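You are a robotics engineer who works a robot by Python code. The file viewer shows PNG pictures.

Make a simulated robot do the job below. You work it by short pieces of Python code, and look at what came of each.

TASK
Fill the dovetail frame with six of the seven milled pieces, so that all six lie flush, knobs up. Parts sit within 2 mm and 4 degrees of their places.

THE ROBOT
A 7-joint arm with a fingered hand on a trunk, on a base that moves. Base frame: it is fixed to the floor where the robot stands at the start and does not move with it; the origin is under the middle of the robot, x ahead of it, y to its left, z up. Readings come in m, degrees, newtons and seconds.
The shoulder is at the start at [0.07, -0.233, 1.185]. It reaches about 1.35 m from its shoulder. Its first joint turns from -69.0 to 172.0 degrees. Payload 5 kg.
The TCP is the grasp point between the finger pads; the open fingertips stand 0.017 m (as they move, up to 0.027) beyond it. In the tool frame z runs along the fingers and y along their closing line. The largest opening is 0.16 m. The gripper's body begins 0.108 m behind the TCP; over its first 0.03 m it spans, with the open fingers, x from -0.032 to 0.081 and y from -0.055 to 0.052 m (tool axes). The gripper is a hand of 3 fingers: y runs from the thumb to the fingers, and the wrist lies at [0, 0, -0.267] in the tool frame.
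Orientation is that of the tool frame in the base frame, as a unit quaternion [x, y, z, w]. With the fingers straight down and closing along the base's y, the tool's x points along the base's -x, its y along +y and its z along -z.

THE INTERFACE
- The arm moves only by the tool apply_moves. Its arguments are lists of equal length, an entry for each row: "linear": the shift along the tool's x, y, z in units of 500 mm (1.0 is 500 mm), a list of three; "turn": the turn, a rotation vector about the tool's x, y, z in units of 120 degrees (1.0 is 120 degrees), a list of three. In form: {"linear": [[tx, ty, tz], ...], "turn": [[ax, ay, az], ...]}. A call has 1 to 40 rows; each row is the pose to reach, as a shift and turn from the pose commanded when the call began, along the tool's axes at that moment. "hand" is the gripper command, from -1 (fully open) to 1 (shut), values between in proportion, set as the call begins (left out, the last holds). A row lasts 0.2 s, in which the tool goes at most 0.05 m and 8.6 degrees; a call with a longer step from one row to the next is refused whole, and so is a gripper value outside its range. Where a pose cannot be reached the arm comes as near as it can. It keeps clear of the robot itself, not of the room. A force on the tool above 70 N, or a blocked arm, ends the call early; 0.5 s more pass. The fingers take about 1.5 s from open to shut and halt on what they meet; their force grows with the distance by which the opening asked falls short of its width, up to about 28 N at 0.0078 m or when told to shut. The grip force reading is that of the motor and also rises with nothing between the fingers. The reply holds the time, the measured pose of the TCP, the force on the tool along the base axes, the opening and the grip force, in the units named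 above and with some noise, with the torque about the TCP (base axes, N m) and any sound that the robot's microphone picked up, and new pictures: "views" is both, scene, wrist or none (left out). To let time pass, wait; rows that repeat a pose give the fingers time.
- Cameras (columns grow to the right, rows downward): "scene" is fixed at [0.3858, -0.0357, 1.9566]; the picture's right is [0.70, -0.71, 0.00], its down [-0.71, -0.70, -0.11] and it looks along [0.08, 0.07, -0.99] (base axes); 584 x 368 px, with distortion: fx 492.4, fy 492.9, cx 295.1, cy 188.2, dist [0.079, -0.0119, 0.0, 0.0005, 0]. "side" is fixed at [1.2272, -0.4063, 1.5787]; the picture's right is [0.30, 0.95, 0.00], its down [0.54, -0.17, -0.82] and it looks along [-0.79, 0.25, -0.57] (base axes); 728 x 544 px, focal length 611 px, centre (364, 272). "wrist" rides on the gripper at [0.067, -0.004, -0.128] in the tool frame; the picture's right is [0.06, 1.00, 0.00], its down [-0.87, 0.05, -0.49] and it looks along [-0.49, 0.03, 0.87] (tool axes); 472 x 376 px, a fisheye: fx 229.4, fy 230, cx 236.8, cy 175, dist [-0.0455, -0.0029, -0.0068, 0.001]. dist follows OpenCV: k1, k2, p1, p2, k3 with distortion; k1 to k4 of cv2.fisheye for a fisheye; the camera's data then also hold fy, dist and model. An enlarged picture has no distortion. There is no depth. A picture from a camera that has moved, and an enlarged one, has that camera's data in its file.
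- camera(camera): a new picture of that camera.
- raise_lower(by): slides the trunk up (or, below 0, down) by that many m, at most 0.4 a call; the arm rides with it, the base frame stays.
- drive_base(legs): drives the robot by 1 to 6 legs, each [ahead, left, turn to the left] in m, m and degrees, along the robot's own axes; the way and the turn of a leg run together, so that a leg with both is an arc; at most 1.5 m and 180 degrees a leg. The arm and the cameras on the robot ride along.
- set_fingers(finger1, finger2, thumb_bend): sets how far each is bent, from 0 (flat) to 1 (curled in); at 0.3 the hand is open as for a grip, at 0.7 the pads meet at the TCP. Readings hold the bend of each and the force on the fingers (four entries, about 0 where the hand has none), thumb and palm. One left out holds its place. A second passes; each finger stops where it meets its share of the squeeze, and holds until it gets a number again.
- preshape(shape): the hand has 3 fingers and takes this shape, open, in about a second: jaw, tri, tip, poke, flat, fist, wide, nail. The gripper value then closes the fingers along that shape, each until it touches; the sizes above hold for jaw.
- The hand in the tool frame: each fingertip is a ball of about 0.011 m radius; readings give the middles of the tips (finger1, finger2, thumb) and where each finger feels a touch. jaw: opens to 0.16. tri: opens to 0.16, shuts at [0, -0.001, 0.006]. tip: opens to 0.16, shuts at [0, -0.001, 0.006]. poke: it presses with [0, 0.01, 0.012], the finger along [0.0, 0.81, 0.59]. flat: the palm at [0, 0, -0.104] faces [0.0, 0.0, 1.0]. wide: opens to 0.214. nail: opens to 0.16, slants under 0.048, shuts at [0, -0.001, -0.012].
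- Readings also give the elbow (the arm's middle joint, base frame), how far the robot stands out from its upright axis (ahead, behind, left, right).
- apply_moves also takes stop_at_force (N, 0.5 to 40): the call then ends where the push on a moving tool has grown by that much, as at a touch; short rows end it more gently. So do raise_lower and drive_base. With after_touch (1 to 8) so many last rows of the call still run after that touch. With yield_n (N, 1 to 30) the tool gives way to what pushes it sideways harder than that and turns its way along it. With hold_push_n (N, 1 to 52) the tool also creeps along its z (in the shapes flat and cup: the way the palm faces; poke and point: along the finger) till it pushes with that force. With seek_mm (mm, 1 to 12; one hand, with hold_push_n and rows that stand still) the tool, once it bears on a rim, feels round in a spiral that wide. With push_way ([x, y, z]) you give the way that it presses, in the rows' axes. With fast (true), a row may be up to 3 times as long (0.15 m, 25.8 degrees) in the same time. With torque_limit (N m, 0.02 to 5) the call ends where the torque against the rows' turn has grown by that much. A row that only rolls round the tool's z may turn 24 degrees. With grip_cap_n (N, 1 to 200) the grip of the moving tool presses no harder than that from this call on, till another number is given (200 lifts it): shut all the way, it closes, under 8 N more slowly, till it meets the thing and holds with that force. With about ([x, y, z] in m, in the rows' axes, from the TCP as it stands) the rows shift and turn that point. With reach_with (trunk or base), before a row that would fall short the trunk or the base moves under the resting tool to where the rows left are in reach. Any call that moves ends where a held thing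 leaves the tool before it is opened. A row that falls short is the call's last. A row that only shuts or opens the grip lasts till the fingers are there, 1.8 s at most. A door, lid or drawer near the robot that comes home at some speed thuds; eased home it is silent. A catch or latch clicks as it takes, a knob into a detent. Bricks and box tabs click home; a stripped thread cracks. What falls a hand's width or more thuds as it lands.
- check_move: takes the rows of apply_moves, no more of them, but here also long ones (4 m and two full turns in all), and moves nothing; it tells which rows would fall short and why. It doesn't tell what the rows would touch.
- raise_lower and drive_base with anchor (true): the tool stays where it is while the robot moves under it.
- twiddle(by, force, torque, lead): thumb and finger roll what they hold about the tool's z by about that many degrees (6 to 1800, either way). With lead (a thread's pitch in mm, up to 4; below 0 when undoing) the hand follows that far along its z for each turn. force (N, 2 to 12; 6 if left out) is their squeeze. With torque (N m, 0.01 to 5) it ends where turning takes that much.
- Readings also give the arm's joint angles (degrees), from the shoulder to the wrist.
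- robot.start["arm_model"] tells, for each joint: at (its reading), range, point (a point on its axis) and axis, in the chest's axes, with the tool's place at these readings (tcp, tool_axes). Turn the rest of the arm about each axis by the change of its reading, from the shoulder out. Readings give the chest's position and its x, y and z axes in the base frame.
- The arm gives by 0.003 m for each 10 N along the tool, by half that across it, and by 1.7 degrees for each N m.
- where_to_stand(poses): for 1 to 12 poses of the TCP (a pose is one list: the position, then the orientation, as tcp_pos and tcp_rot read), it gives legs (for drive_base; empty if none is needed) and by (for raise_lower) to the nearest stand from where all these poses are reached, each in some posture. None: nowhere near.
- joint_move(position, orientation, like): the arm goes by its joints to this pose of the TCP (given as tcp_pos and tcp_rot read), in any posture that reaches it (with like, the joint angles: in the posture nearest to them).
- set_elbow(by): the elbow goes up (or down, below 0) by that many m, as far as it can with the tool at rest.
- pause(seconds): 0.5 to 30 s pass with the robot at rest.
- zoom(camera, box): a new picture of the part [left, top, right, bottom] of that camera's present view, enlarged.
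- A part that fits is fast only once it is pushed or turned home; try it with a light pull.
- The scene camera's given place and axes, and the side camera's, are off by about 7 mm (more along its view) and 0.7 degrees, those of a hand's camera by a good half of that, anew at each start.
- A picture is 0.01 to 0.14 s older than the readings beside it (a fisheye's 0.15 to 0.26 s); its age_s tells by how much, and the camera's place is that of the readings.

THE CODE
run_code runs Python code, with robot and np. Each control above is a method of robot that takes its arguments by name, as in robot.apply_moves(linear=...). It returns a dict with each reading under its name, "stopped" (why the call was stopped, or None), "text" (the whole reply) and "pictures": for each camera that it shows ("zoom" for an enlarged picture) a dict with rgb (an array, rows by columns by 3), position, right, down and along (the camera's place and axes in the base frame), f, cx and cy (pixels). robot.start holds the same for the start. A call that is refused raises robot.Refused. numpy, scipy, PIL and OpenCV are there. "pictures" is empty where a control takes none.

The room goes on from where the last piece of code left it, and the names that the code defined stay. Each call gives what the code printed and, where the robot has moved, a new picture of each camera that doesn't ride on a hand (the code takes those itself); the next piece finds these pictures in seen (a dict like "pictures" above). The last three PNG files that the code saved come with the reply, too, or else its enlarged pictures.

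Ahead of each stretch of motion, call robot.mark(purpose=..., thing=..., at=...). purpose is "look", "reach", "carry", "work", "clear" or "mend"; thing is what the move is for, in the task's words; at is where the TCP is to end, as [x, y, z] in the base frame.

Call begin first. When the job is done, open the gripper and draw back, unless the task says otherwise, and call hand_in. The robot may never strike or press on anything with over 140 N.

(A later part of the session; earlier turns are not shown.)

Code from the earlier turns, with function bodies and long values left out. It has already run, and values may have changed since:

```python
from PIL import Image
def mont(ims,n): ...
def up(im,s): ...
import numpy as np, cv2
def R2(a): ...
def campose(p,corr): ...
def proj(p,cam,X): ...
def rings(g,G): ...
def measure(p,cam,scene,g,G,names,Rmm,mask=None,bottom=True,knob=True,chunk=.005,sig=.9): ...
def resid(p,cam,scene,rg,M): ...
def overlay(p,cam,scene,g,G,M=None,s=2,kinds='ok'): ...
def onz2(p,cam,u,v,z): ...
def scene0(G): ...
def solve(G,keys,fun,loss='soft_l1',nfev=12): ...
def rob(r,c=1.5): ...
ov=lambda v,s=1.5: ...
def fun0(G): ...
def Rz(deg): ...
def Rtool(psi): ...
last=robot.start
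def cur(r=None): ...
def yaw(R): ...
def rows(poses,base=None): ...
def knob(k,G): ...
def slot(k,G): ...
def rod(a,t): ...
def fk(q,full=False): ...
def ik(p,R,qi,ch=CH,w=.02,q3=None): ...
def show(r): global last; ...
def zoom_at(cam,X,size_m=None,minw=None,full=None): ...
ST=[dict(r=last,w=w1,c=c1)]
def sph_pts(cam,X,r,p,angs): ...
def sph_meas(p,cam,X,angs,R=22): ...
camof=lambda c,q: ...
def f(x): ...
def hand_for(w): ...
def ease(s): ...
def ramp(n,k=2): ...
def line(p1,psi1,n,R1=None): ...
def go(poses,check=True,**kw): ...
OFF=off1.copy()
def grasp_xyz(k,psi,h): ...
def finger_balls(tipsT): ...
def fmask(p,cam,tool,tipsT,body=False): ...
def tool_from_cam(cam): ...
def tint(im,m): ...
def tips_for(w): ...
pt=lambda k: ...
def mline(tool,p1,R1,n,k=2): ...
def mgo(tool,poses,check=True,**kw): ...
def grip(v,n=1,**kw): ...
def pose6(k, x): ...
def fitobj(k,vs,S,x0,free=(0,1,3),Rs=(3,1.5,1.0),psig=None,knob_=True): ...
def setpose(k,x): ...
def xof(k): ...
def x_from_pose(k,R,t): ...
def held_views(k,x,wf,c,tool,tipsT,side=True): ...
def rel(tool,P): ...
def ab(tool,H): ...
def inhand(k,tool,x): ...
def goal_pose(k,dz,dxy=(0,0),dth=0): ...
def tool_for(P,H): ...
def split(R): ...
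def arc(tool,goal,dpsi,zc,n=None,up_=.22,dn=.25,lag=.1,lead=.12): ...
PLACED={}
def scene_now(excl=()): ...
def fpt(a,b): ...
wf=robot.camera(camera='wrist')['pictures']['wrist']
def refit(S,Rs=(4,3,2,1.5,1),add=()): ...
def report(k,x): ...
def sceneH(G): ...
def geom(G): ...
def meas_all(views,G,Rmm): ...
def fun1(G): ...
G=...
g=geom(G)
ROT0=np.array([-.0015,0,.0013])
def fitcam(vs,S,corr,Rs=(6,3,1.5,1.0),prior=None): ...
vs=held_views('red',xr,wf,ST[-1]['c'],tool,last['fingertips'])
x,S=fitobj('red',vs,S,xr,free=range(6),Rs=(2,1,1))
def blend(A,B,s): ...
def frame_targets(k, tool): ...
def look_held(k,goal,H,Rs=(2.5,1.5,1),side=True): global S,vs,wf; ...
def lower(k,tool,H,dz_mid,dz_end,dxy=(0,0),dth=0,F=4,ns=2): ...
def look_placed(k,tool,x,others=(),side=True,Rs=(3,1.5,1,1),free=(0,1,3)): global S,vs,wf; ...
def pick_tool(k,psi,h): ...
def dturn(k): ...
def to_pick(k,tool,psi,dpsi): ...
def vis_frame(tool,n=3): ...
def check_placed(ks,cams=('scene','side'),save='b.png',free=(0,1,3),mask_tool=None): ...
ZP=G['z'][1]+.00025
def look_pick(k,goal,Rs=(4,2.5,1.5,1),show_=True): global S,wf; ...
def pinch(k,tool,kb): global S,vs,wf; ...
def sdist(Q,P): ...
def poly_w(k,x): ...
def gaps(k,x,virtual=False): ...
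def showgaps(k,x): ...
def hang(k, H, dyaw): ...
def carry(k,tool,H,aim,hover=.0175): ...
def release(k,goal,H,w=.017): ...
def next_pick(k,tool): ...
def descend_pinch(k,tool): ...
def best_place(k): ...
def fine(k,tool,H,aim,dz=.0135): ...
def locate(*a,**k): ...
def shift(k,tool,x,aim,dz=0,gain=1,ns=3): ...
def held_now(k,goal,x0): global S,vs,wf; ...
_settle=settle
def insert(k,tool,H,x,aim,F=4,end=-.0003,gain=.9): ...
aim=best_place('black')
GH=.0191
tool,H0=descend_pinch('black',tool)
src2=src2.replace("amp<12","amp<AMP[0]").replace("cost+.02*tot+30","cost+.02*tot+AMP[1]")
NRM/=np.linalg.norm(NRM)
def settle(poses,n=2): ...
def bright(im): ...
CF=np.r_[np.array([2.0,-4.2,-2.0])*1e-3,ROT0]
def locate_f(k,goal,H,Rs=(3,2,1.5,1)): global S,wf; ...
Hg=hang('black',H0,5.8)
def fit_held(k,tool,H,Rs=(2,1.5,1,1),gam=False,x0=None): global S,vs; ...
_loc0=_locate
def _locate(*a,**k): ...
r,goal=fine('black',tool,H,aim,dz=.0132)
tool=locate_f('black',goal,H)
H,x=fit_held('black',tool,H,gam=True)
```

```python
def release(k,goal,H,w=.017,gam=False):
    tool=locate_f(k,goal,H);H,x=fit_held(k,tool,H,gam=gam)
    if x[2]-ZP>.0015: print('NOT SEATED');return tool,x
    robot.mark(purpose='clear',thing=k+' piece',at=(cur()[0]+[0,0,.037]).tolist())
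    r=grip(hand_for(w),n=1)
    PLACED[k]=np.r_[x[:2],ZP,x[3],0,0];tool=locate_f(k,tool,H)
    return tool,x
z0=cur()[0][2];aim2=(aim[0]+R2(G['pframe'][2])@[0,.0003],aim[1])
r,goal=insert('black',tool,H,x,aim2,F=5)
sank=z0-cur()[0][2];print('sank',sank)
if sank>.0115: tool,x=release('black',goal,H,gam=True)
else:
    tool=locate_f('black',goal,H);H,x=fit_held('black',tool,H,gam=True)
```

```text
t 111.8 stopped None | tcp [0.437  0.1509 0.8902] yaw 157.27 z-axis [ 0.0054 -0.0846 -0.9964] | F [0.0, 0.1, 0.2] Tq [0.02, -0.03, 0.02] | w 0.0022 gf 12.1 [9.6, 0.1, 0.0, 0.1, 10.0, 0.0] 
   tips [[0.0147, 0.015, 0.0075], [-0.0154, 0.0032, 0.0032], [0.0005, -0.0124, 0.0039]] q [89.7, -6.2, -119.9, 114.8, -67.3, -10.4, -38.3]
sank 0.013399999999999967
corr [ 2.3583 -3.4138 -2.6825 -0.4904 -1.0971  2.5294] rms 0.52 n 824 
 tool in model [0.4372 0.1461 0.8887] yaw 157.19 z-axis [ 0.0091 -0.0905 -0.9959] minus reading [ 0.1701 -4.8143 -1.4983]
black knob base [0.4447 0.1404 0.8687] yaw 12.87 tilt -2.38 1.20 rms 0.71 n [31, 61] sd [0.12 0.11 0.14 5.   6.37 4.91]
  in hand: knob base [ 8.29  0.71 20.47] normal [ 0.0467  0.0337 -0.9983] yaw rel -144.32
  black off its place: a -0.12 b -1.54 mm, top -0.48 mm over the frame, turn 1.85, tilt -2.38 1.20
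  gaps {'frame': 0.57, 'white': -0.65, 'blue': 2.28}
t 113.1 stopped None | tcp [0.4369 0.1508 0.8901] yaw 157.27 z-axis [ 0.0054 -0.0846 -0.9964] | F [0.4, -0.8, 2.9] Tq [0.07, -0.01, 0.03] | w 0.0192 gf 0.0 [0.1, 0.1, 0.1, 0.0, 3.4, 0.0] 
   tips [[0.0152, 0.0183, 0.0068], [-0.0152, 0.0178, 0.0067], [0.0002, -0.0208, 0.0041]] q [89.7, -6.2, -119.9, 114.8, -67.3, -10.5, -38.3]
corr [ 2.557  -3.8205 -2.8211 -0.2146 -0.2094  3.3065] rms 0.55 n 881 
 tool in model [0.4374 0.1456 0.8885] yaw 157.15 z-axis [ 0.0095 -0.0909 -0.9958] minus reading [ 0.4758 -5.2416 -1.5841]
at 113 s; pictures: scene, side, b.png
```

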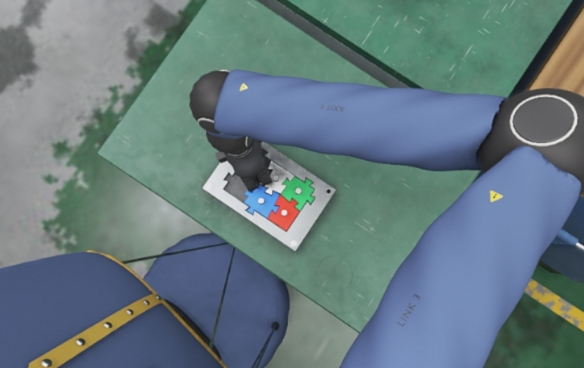

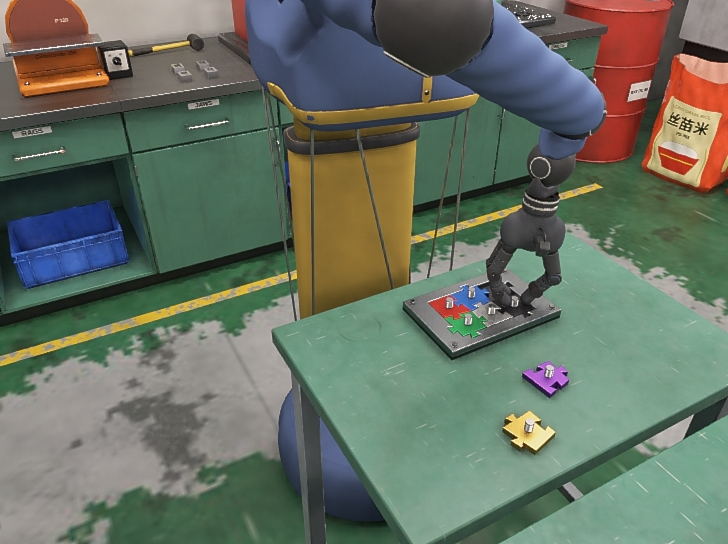

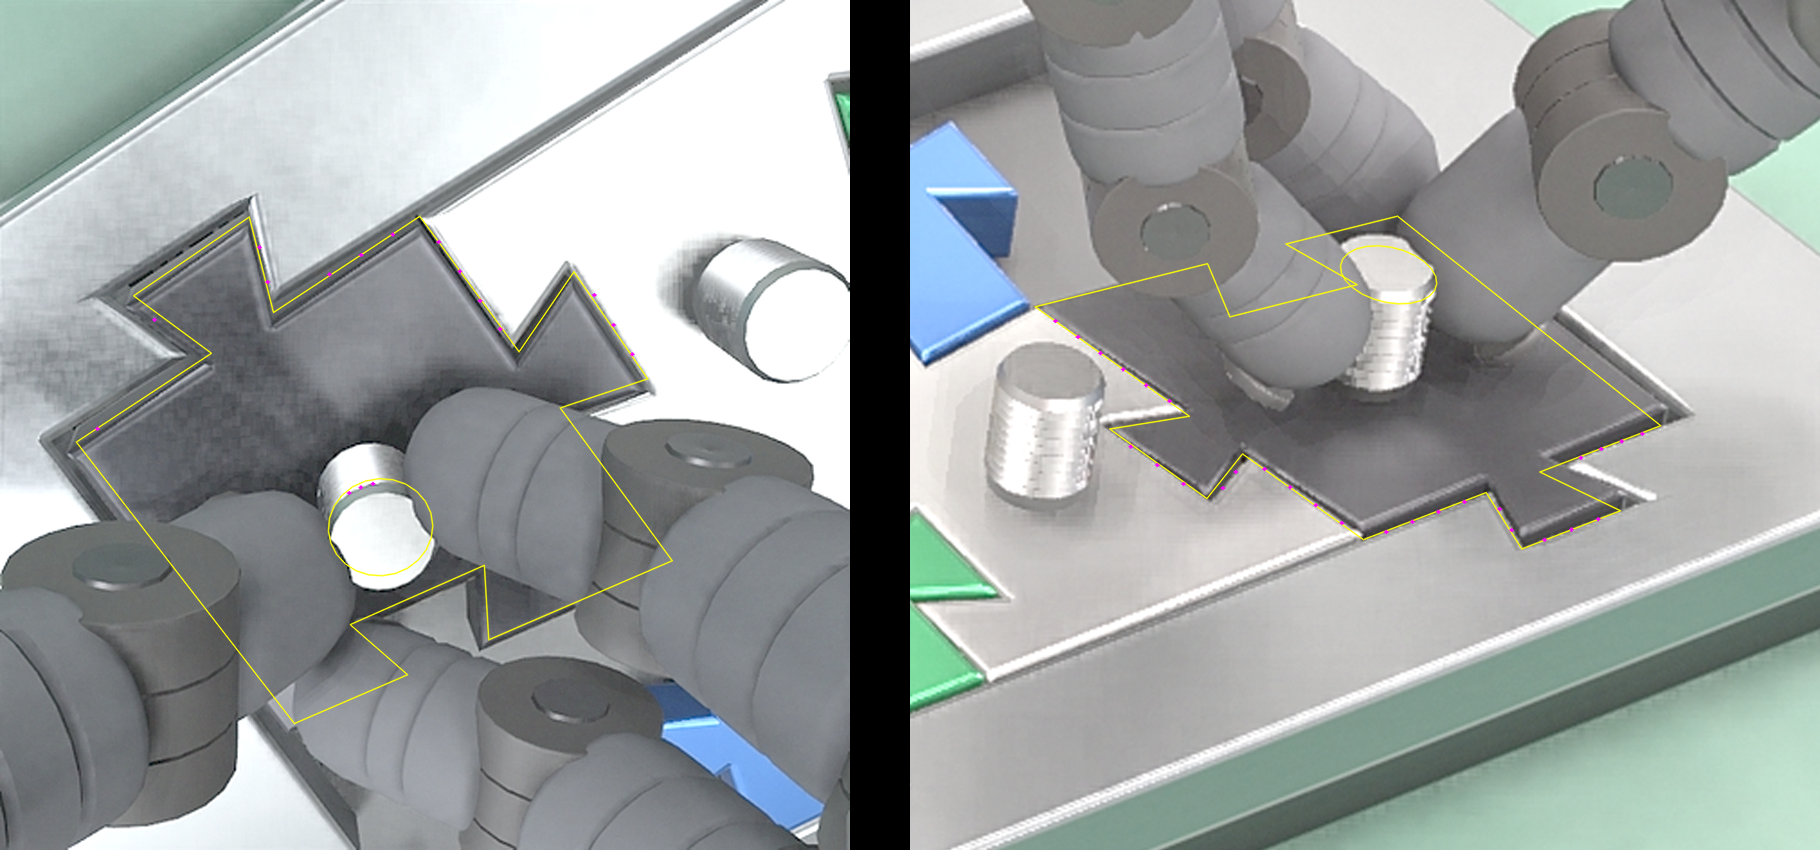

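```python
PLACED['black']=np.r_[slot('black',G)+R2(G['pframe'][2])@[-.0003,-.0006],ZP,G['pframe'][2]+.01,0,0]
settle=_settle
tool,kb=next_pick('gold',tool)
v=ST[-1]['vs'][0];Image.fromarray(overlay(v['p'],campose(v['p'],ST[-1]['c']),scene_now(),g,G,v['M'],1.5)).save('a.png')
check_placed(['red','green','blue','white','black'],cams=('scene',),save='c.png')
for k in PLACED: showgaps(k,PLACED[k])
aim=best_place('gold')
```

```text
psi -2.1676087016093675
t 118.5 stopped None | tcp [0.7211 0.0229 0.8992] yaw -2.18 z-axis [-0.0099  0.0042 -0.9999] | F [1.1, 0.4, 0.3] Tq [-0.04, 0.02, 0.02] | w 0.0176 gf 0.1 [0.0, 0.1, 0.1, 0.1, 0.1, 0.0] 
   tips [[0.0152, 0.0183, 0.0068], [-0.0153, 0.019, 0.0061], [-0.0002, -0.0203, 0.005]] q [83.0, 17.4, -105.7, 93.6, -72.7, -7.6, 78.2]
corr [-4.1549 -3.1202 -1.0837 -2.2382  0.4699  0.7368] rms 0.55 n 83 
 tool in model [0.7224 0.0201 0.8978] yaw -2.11 z-axis [-0.0103  0.0076 -0.9999] minus reading [ 1.2542 -2.7878 -1.3874]
  knob in tool [ 8.54 -3.05 36.4 ]
red knob base [0.4105 0.0226 0.8695] yaw 11.50 tilt 0.00 0.00 rms 0.73 n [138] sd [0.08 0.06 3.57]
  red off its place: a -0.70 b 0.13 mm, top 0.25 mm over the frame, turn 0.48, tilt 0.00 0.00
green knob base [0.4659 0.034  0.8695] yaw 10.76 tilt 0.00 0.00 rms 0.58 n [122] sd [0.06 0.06 3.63]
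  green off its place: a -0.18 b 0.03 mm, top 0.25 mm over the frame, turn -0.27, tilt 0.00 0.00
blue knob base [0.3938 0.0758 0.8695] yaw 11.14 tilt 0.00 0.00 rms 0.59 n [162] sd [0.05 0.05 2.53]
  blue off its place: a -0.71 b -0.66 mm, top 0.25 mm over the frame, turn 0.12, tilt 0.00 0.00
white knob base [0.4513 0.089  0.8695] yaw 11.57 tilt 0.00 0.00 rms 0.31 n [125] sd [0.06 0.05 2.43]
  white off its place: a 0.14 b -0.37 mm, top 0.25 mm over the frame, turn 0.55, tilt 0.00 0.00
black knob base [0.4434 0.1407 0.8695] yaw 11.71 tilt 0.00 0.00 rms 0.74 n [144] sd [0.06 0.06 2.9 ]
  black off its place: a -1.35 b -0.93 mm, top 0.25 mm over the frame, turn 0.69, tilt 0.00 0.00
  gaps {'frame': 0.34, 'white': 2.3, 'green': 0.54, 'blue': -0.03}
  gaps {'frame': 0.88, 'white': 0.27, 'blue': 1.59, 'red': 0.54}
  gaps {'frame': 0.47, 'black': 0.75, 'white': 0.42, 'green': 1.59, 'red': -0.03}
  gaps {'frame': 0.81, 'black': 0.19, 'green': 0.27, 'blue': 0.42, 'red': 2.3}
  gaps {'frame': 0.23, 'white': 0.19, 'blue': 0.75}
   gold [-0.87 -0.45] -0.11
   {'gold-frame': 0.32, 'black-gold': 0.17, 'gold-blue': 0.71}
at 119 s; pictures: scene, side, a.png, c.png
```

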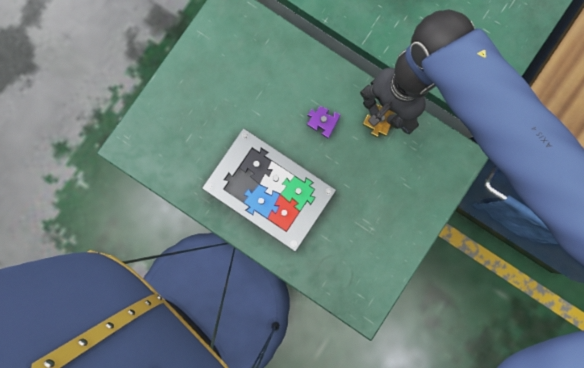

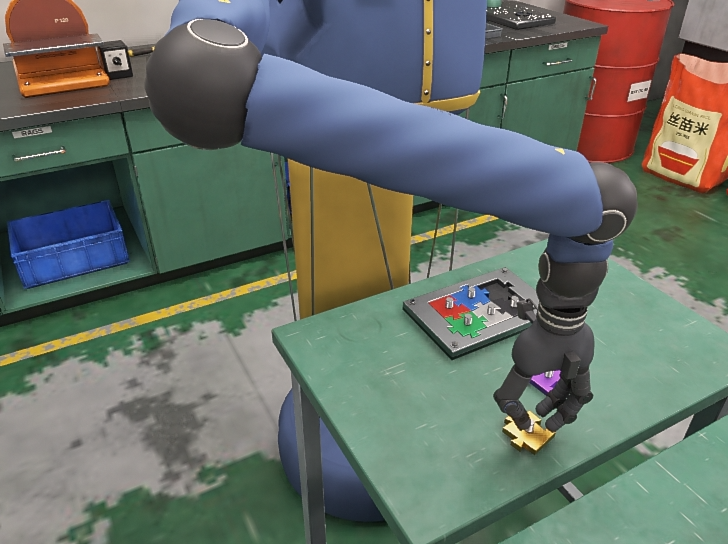

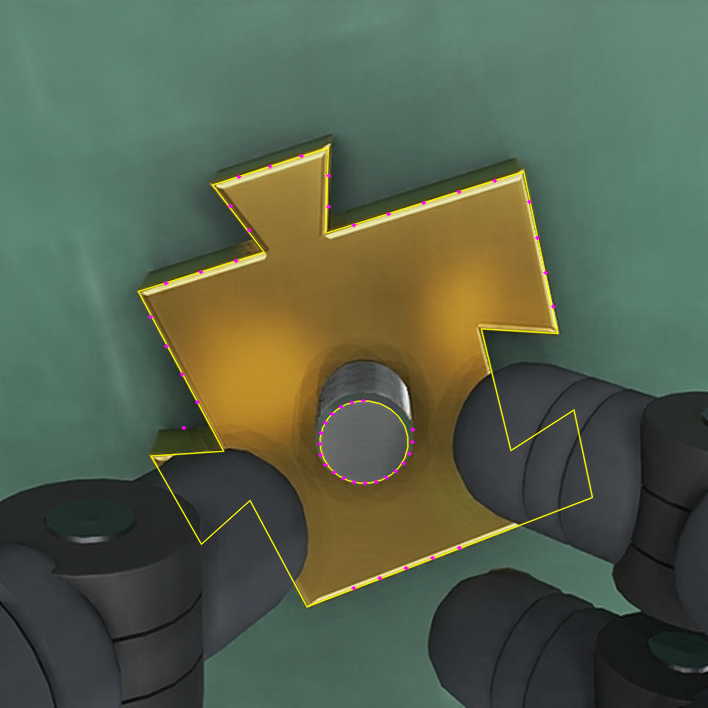

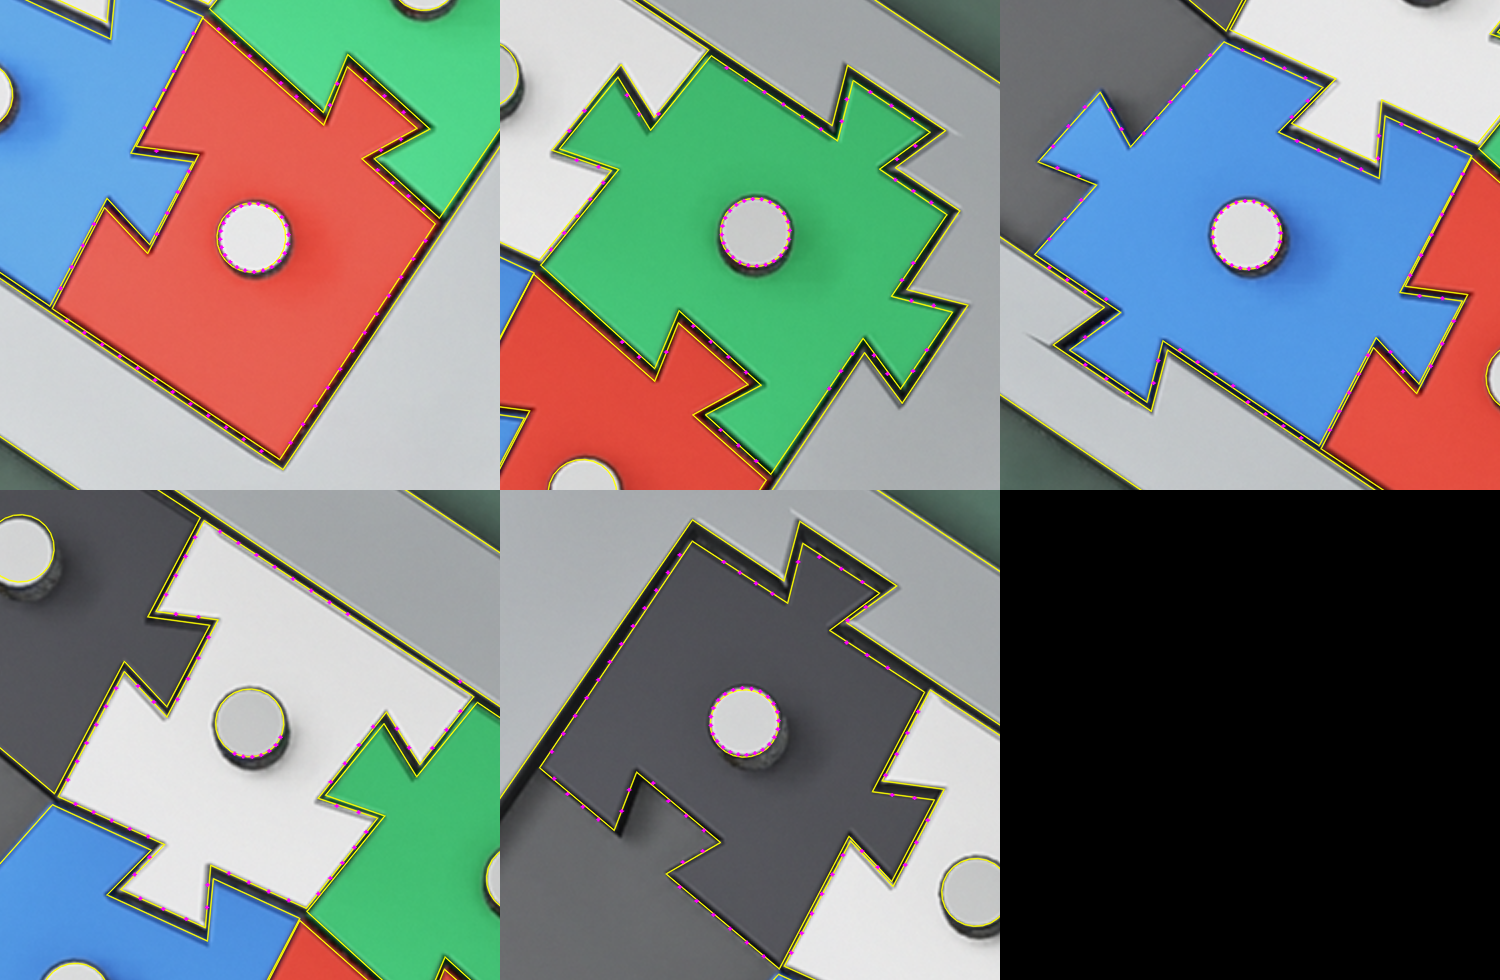

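```python
k='black';kbw=PLACED[k][:2].copy()
want=slot(k,G)+R2(G['pframe'][2])@[.0003,-.0002];u=(want-kbw)/np.linalg.norm(want-kbw);print(np.linalg.norm(want-kbw),np.degrees(np.arctan2(u[1],u[0])))
TH=np.array([.0005,-.0203,0]);Rn=Rtool(-2)
def thumb_at(d,h): return np.r_[kbw-u*d,ZP+h]-Rn@TH,Rn
goal=thumb_at(.0235,.0215)
robot.mark(purpose='mend',thing='black piece',at=(thumb_at(.016,.019)[0]-OFF).tolist())
P=arc(tool,goal,0,.925,n=18,up_=3/18,dn=5/18,lag=1/18,lead=4/18)
r=mgo(tool,settle(P,2))
def locate_now(goal,excl=(),Rs=(3,2,1.5,1),c0=None):
    global wf,S
    wf=robot.camera(camera='wrist')['pictures']['wrist'];S=scene_now()
    c0=np.r_[np.array([-3.2,-2.2,-1.2])*1e-3,ROT0] if c0 is None else c0
    t0=tool_from_cam(campose(wf,c0));cam=campose(wf,c0);m=fmask(wf,cam,t0,last['fingertips']);tg=frame_targets('black',t0)
    for o in PLACED:
        uu=proj(wf,cam,PLACED[o][None,:3])[0]
        if o not in excl and 15<uu[1]<300 and np.hypot(uu[0]-237,uu[1]-175)<215 and not m[int(uu[1]),int(uu[0])]: tg.append(([o],PLACED[o][:3],.09))
    return _loc0(tg[:9],S,last['fingertips'],wf=wf,Rs=Rs,c0=c0)
tool=locate_now(goal,Rs=(4,3,2,1.5,1));print('vs goal',(tool[0]-goal[0])*1e3)
```

```text
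0.0018066575862521709 35.01571502914455
t 122.7 stopped None | tcp [0.4235 0.149  0.8898] yaw -2.29 z-axis [ 0.0079 -0.0062 -1.    ] | F [-0.1, -0.6, -0.8] Tq [-0.03, 0.01, 0.02] | w 0.0176 gf 0.0 [0.0, 0.0, 0.0, 0.1, 0.0, 0.0] 
   tips [[0.0152, 0.0183, 0.0068], [-0.0153, 0.019, 0.0061], [-0.0002, -0.0203, 0.005]] q [85.1, -1.7, -116.0, 117.6, -69.7, -16.6, 119.9]
corr [-5.0646 -0.9839 -0.2579  2.6373  2.6517  2.7501] rms 0.50 n 767 
 tool in model [0.4255 0.1464 0.888 ] yaw -2.18 z-axis [ 0.0019 -0.0015 -1.    ] minus reading [ 2.0318 -2.6196 -1.8141]
vs goal [ 0.1677 -1.1449 -2.9745]
at 123 s; pictures: scene, side, a.png
```

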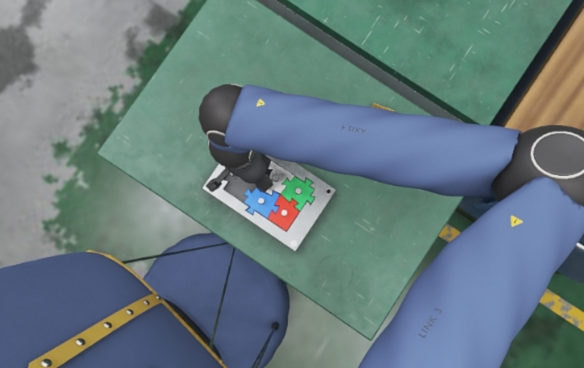

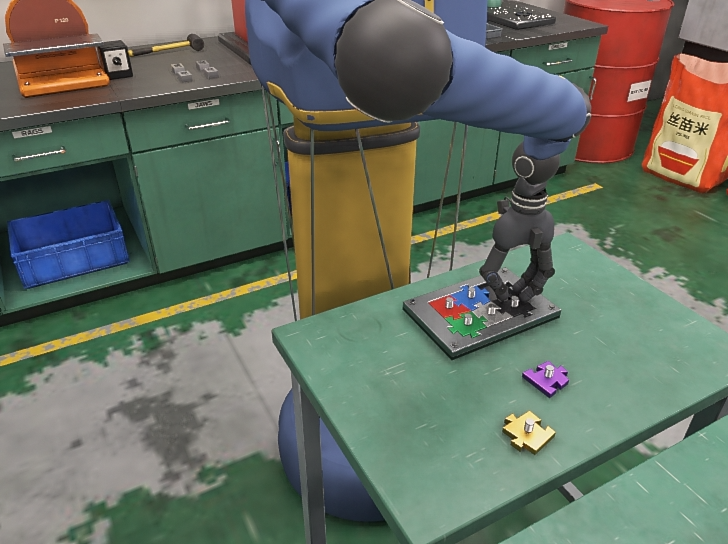

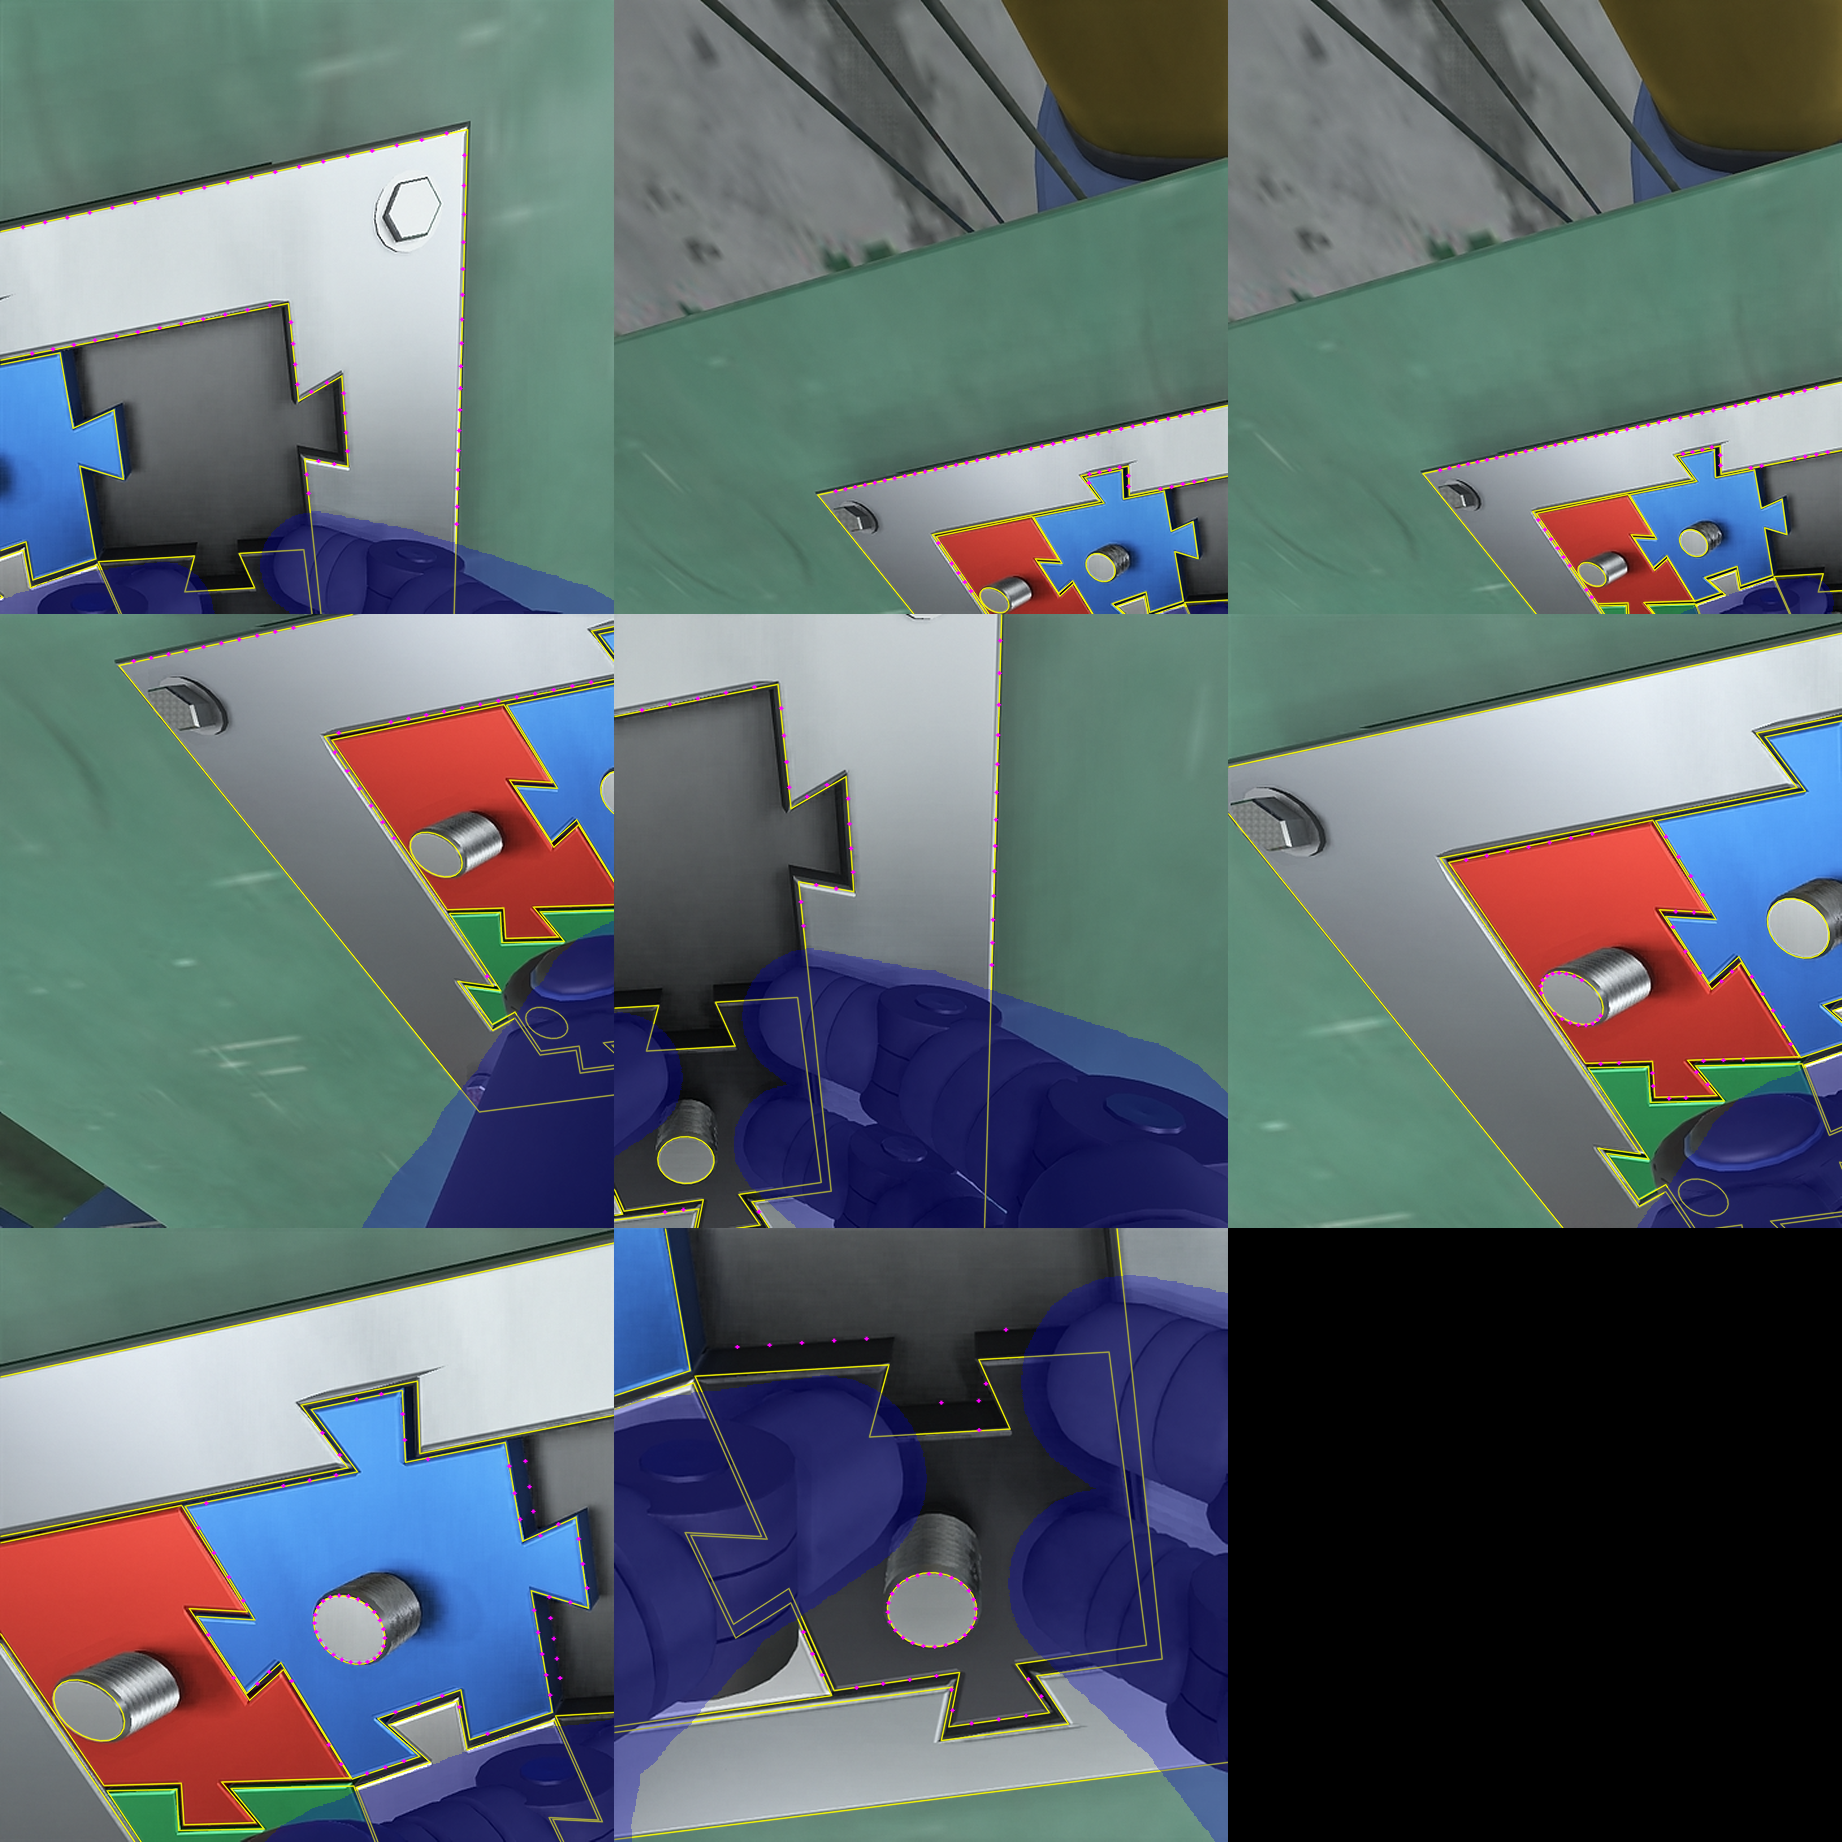

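```python
def thumb_at(d,h,R): return np.r_[kbw-u*d,ZP+h]-R@TH,R
goal=thumb_at(.0160,.0192,tool[1])
r=mgo(tool,settle(mline(tool,goal[0],goal[1],4,1),2),stop_at_force=7)
def meas_black(goal):
    global vs,S
    tool=locate_now(goal,excl=('black','white'),Rs=(2,1.5,1));print('vs goal',(tool[0]-goal[0])*1e3)
    x0=PLACED['black'].copy();x0[:2]+=u*.0006
    vs=held_views('black',x0,wf,ST[-1]['c'],tool,last['fingertips'])
    for v in vs: v['p']=dict(v['p'],rgb=np.clip(300*(v['p']['rgb']/255.)**.6,0,255).astype(np.uint8))
    x,S=fitobj('black',vs[:1],scene_now(),x0,Rs=(2,1.5,1,1));report('black',x);PLACED['black']=x;showgaps('black',x)
    print('thumb to knob',np.linalg.norm((tool[0]+tool[1]@TH)[:2]-x[:2]))
    Image.fromarray(mont([overlay(vs[0]['p'],vs[0]['cam'],S,g,G,vs[0]['M'],1.8),overlay(vs[1]['p'],vs[1]['cam'],S,g,G,None,2.4)[280:1130,420:1330]],2)).save('a.png')
    return tool
tool=meas_black(goal)
```

```text
t 124.0 stopped None | tcp [0.4297 0.1541 0.8896] yaw -2.29 z-axis [ 0.0079 -0.0062 -1.    ] | F [-1.1, -1.0, -0.1] Tq [0.01, 0.04, 0.0] | w 0.0172 gf 0.1 [0.0, 0.0, 0.0, 0.0, 1.1, 0.1] 
   tips [[0.0152, 0.0183, 0.0068], [-0.0153, 0.019, 0.0061], [-0.0002, -0.0203, 0.005]] q [85.1, -1.9, -115.8, 116.6, -69.7, -16.0, 119.1]
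corr [-4.3921 -0.7057 -0.7131  3.4535  2.4895  4.0708] rms 0.43 n 771 
 tool in model [0.4312 0.152  0.8882] yaw -2.20 z-axis [ 0.0011 -0.0008 -1.    ] minus reading [ 1.5339 -2.0787 -1.4395]
vs goal [-0.3373  0.1965 -0.4728]
black knob base [0.4443 0.1413 0.8695] yaw 12.05 tilt 0.00 0.00 rms 0.37 n [54] sd [0.04 0.05 2.75]
  black off its place: a -0.42 b -0.58 mm, top 0.25 mm over the frame, turn 1.03, tilt 0.00 0.00
  gaps {'frame': 0.96, 'white': 0.42, 'blue': 1.86}
thumb to knob 0.017172039383296058
at 124 s; pictures: scene, side, a.png
```

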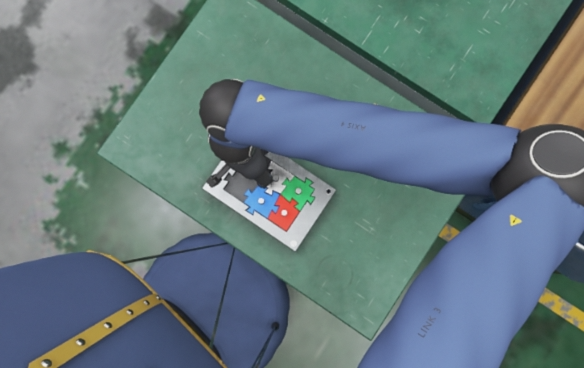

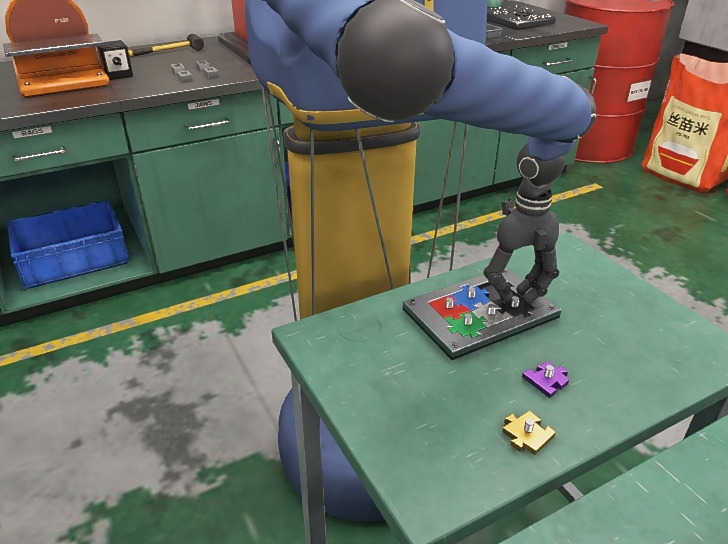

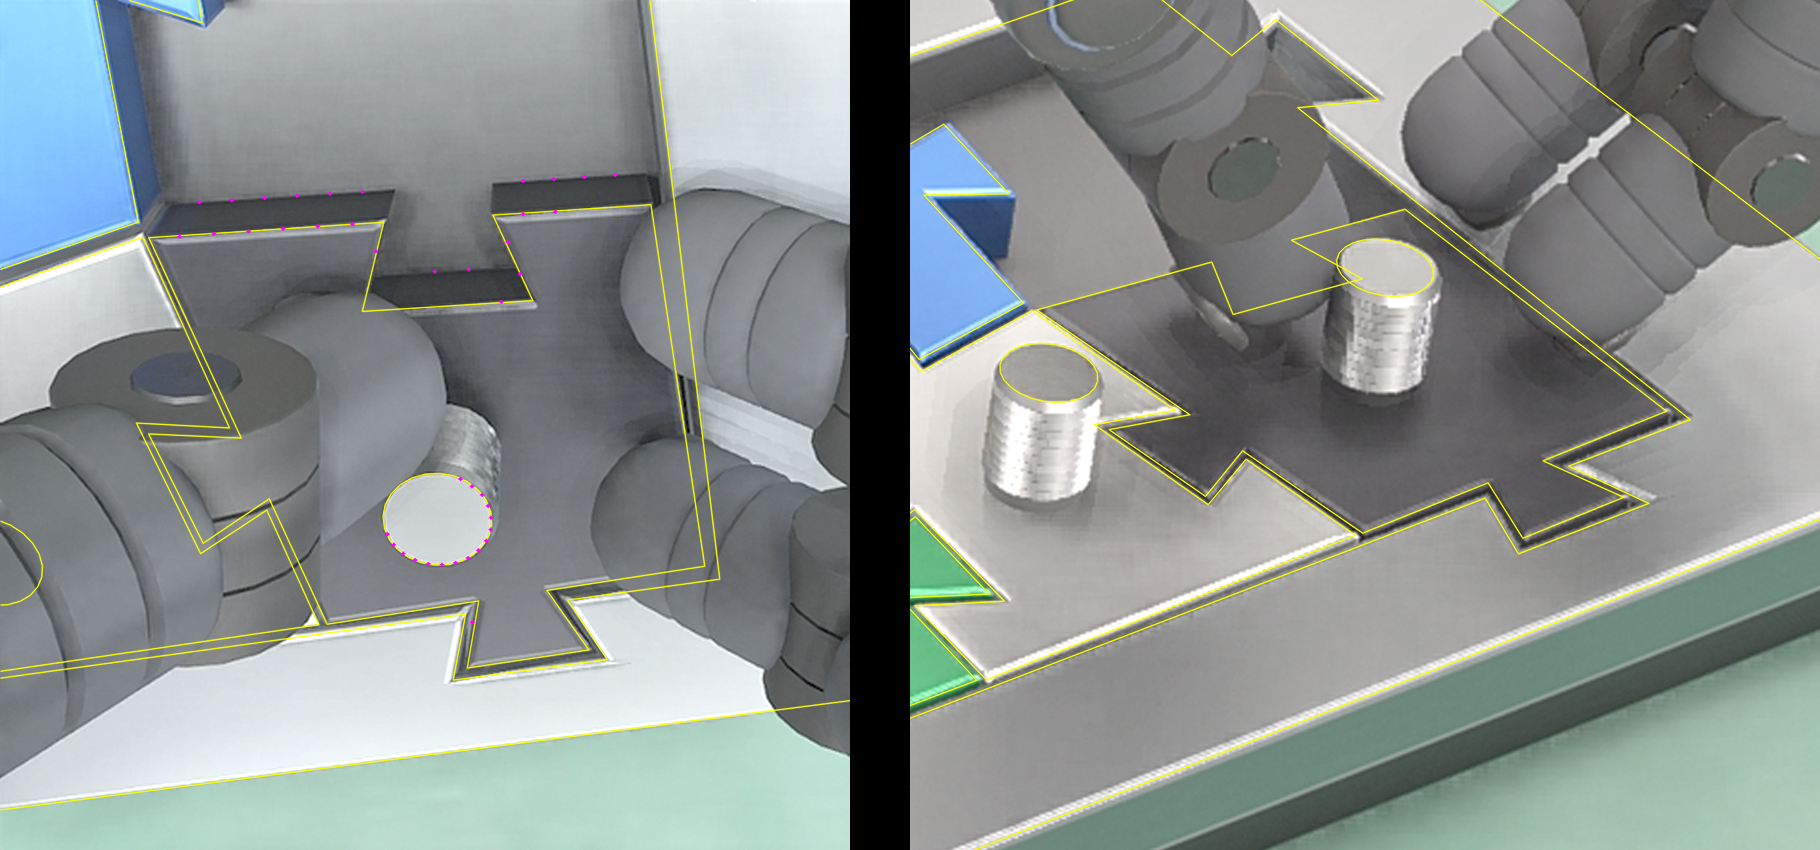

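```python
aim=best_place('gold')
xb=PLACED['black'].copy();PLACED['black']=xb+np.r_[u*.0007,0,0,0,0];best_place('gold');PLACED['black']=xb
```

```text
gold [-0.54 -0.56] -0.21
   {'gold-frame': 0.6, 'black-gold': 0.51, 'gold-blue': 0.74}
   gold [-0.4  -0.42] -0.35
   {'gold-frame': 0.68, 'black-gold': 0.64, 'gold-blue': 0.61}
at 124 s; pictures: none, as the robot has not moved
```

```python
U3=np.r_[u,0];t1=(tool[0]+U3*.0006,tool[1]);t2=(tool[0]-U3*.002+[0,0,.001],tool[1])
goal=pick_tool('gold',-2,.040)
P=[t1,t1,t2]+arc(t2,goal,0,.925,n=18,up_=4/18,dn=4/18,lag=3/18,lead=2/18)
r=mgo(tool,P[:3]+[],check=False) if False else None
robot.mark(purpose='reach',thing='gold piece',at=(pick_tool('gold',-2,GH)[0]-OFF).tolist())
r=mgo(tool,settle(P,2))
tool,kb=look_pick('gold',goal)
v=ST[-1]['vs'][0];Image.fromarray(overlay(v['p'],campose(v['p'],ST[-1]['c']),scene_now(),g,G,v['M'],1.2)).save('a.png')
check_placed(['blue','white','black'],cams=('scene',),save='c.png')
aim=best_place('gold')
```

```text
t 128.9 stopped None | tcp [0.72   0.0207 0.9074] yaw -2.29 z-axis [ 0.0079 -0.0062 -1.    ] | F [-0.5, 0.0, -0.1] Tq [-0.04, 0.0, -0.01] | w 0.0168 gf 0.0 [0.0, 0.0, 0.1, 0.0, 0.1, 0.0] 
   tips [[0.0152, 0.0183, 0.0068], [-0.0153, 0.019, 0.0061], [-0.0002, -0.0203, 0.005]] q [90.9, 14.7, -116.8, 96.1, -63.9, -2.7, 82.9]
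corr [-4.8248 -1.1756 -1.2161 -2.5921  0.6199  0.2422] rms 0.53 n 85 
 tool in model [0.721  0.0181 0.9057] yaw -2.14 z-axis [ 0.0052 -0.0032 -1.    ] minus reading [ 1.0058 -2.5691 -1.6548]
  knob in tool [ 7.88 -0.63 44.22]
blue knob base [0.3938 0.0758 0.8695] yaw 11.20 tilt 0.00 0.00 rms 0.58 n [162] sd [0.05 0.05 2.55]
  blue off its place: a -0.70 b -0.67 mm, top 0.25 mm over the frame, turn 0.18, tilt 0.00 0.00
white knob base [0.4514 0.089  0.8695] yaw 11.54 tilt 0.00 0.00 rms 0.25 n [123] sd [0.06 0.05 2.41]
  white off its place: a 0.23 b -0.35 mm, top 0.25 mm over the frame, turn 0.52, tilt 0.00 0.00
black knob base [0.4444 0.1415 0.8695] yaw 12.82 tilt 0.00 0.00 rms 0.69 n [120] sd [0.06 0.05 3.25]
  black off its place: a -0.20 b -0.38 mm, top 0.25 mm over the frame, turn 1.79, tilt 0.00 0.00
   gold [-0.58 -0.65] -0.2
   {'gold-frame': 0.57, 'black-gold': 0.4, 'gold-blue': 0.76}
at 129 s; pictures: scene, side, a.png, c.png
```

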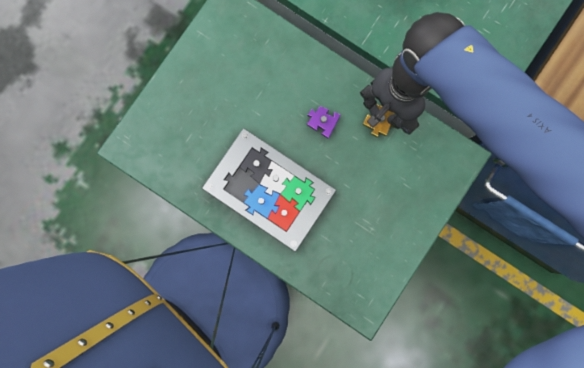

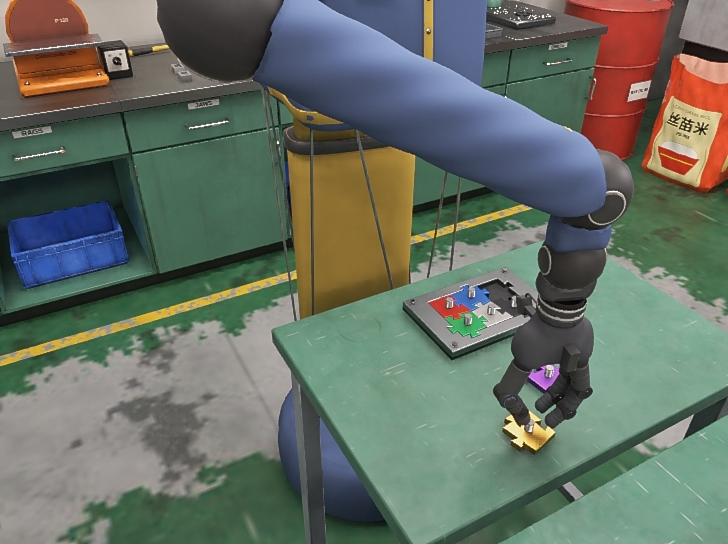

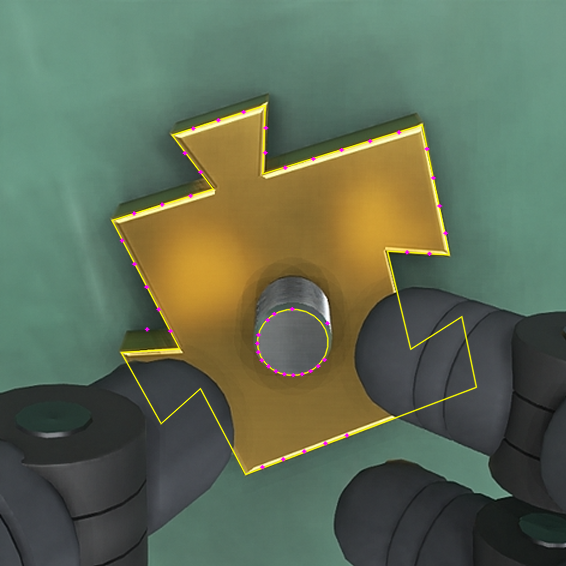

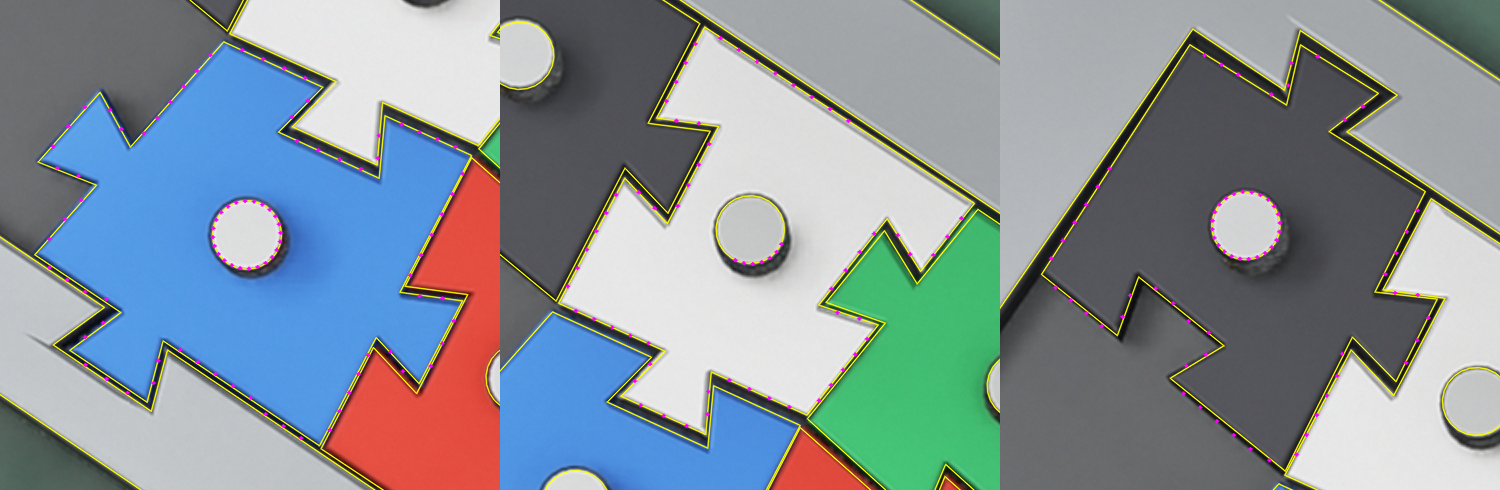

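```python
GH=.0189
tool,H0=descend_pinch('gold',tool)
```

```text
t 130.9 stopped stopped in row 7: the force on the tool changed by as much as was asked; the commanded pose now lies on the row's line, as far along as the tool got | tcp [0.719  0.0192 0.8806] yaw -2.29 z-axis [ 0.0059 -0.0061 -1.    ] | F [-0.1, -0.1, 2.0] Tq [-0.03, 0.03, -0.03] | w 0.0169 gf 0.1 [0.0, 0.1, 0.1, 0.0, 1.3, 0.1] 
   tips [[0.0152, 0.0183, 0.0068], [-0.0153, 0.019, 0.0061], [0.0003, -0.02, 0.0048]] q [89.4, 14.2, -118.0, 94.6, -62.4, -3.5, 82.1]
corr [-3.898  -1.6702 -2.1544 -2.3471  0.3019  1.005 ] rms 0.43 n 76 
 tool in model [0.7204 0.0178 0.8792] yaw -2.12 z-axis [ 0.0043 -0.0056 -1.    ] minus reading [ 1.3731 -1.4429 -1.3521]
  knob in tool [ 7.11 -0.27 17.73]
t 131.8 stopped None | tcp [0.719  0.0195 0.8806] yaw -2.18 z-axis [ 0.0099 -0.0062 -0.9999] | F [0.5, 0.1, 2.3] Tq [-0.02, 0.02, 0.02] | w 0.0062 gf 9.5 [2.3, 0.0, 0.0, 0.0, 0.7, 0.0] 
   tips [[0.0155, 0.0133, 0.0058], [-0.0145, 0.0081, 0.006], [0.0001, -0.0163, 0.0036]] q [89.4, 14.2, -118.0, 94.7, -62.3, -3.6, 82.1]
  touch [[0.0168, 0.0102, 0.0147], None, [0.0043, -0.0054, 0.0037]] [0.21, -0.16, 0.74]
gold knob base [0.7131 0.0177 0.8612] yaw -155.10 tilt -0.14 0.24 rms 0.53 n [64, 49] sd [0.06 0.05 0.14 1.92 6.67 4.41]
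  in hand: knob base [ 7.34 -0.26 18.05] normal [-0.0086 -0.0028 -1.    ] yaw rel -152.97
  turned in the pinch by 0.05
at 132 s; pictures: scene, side, b.png
```

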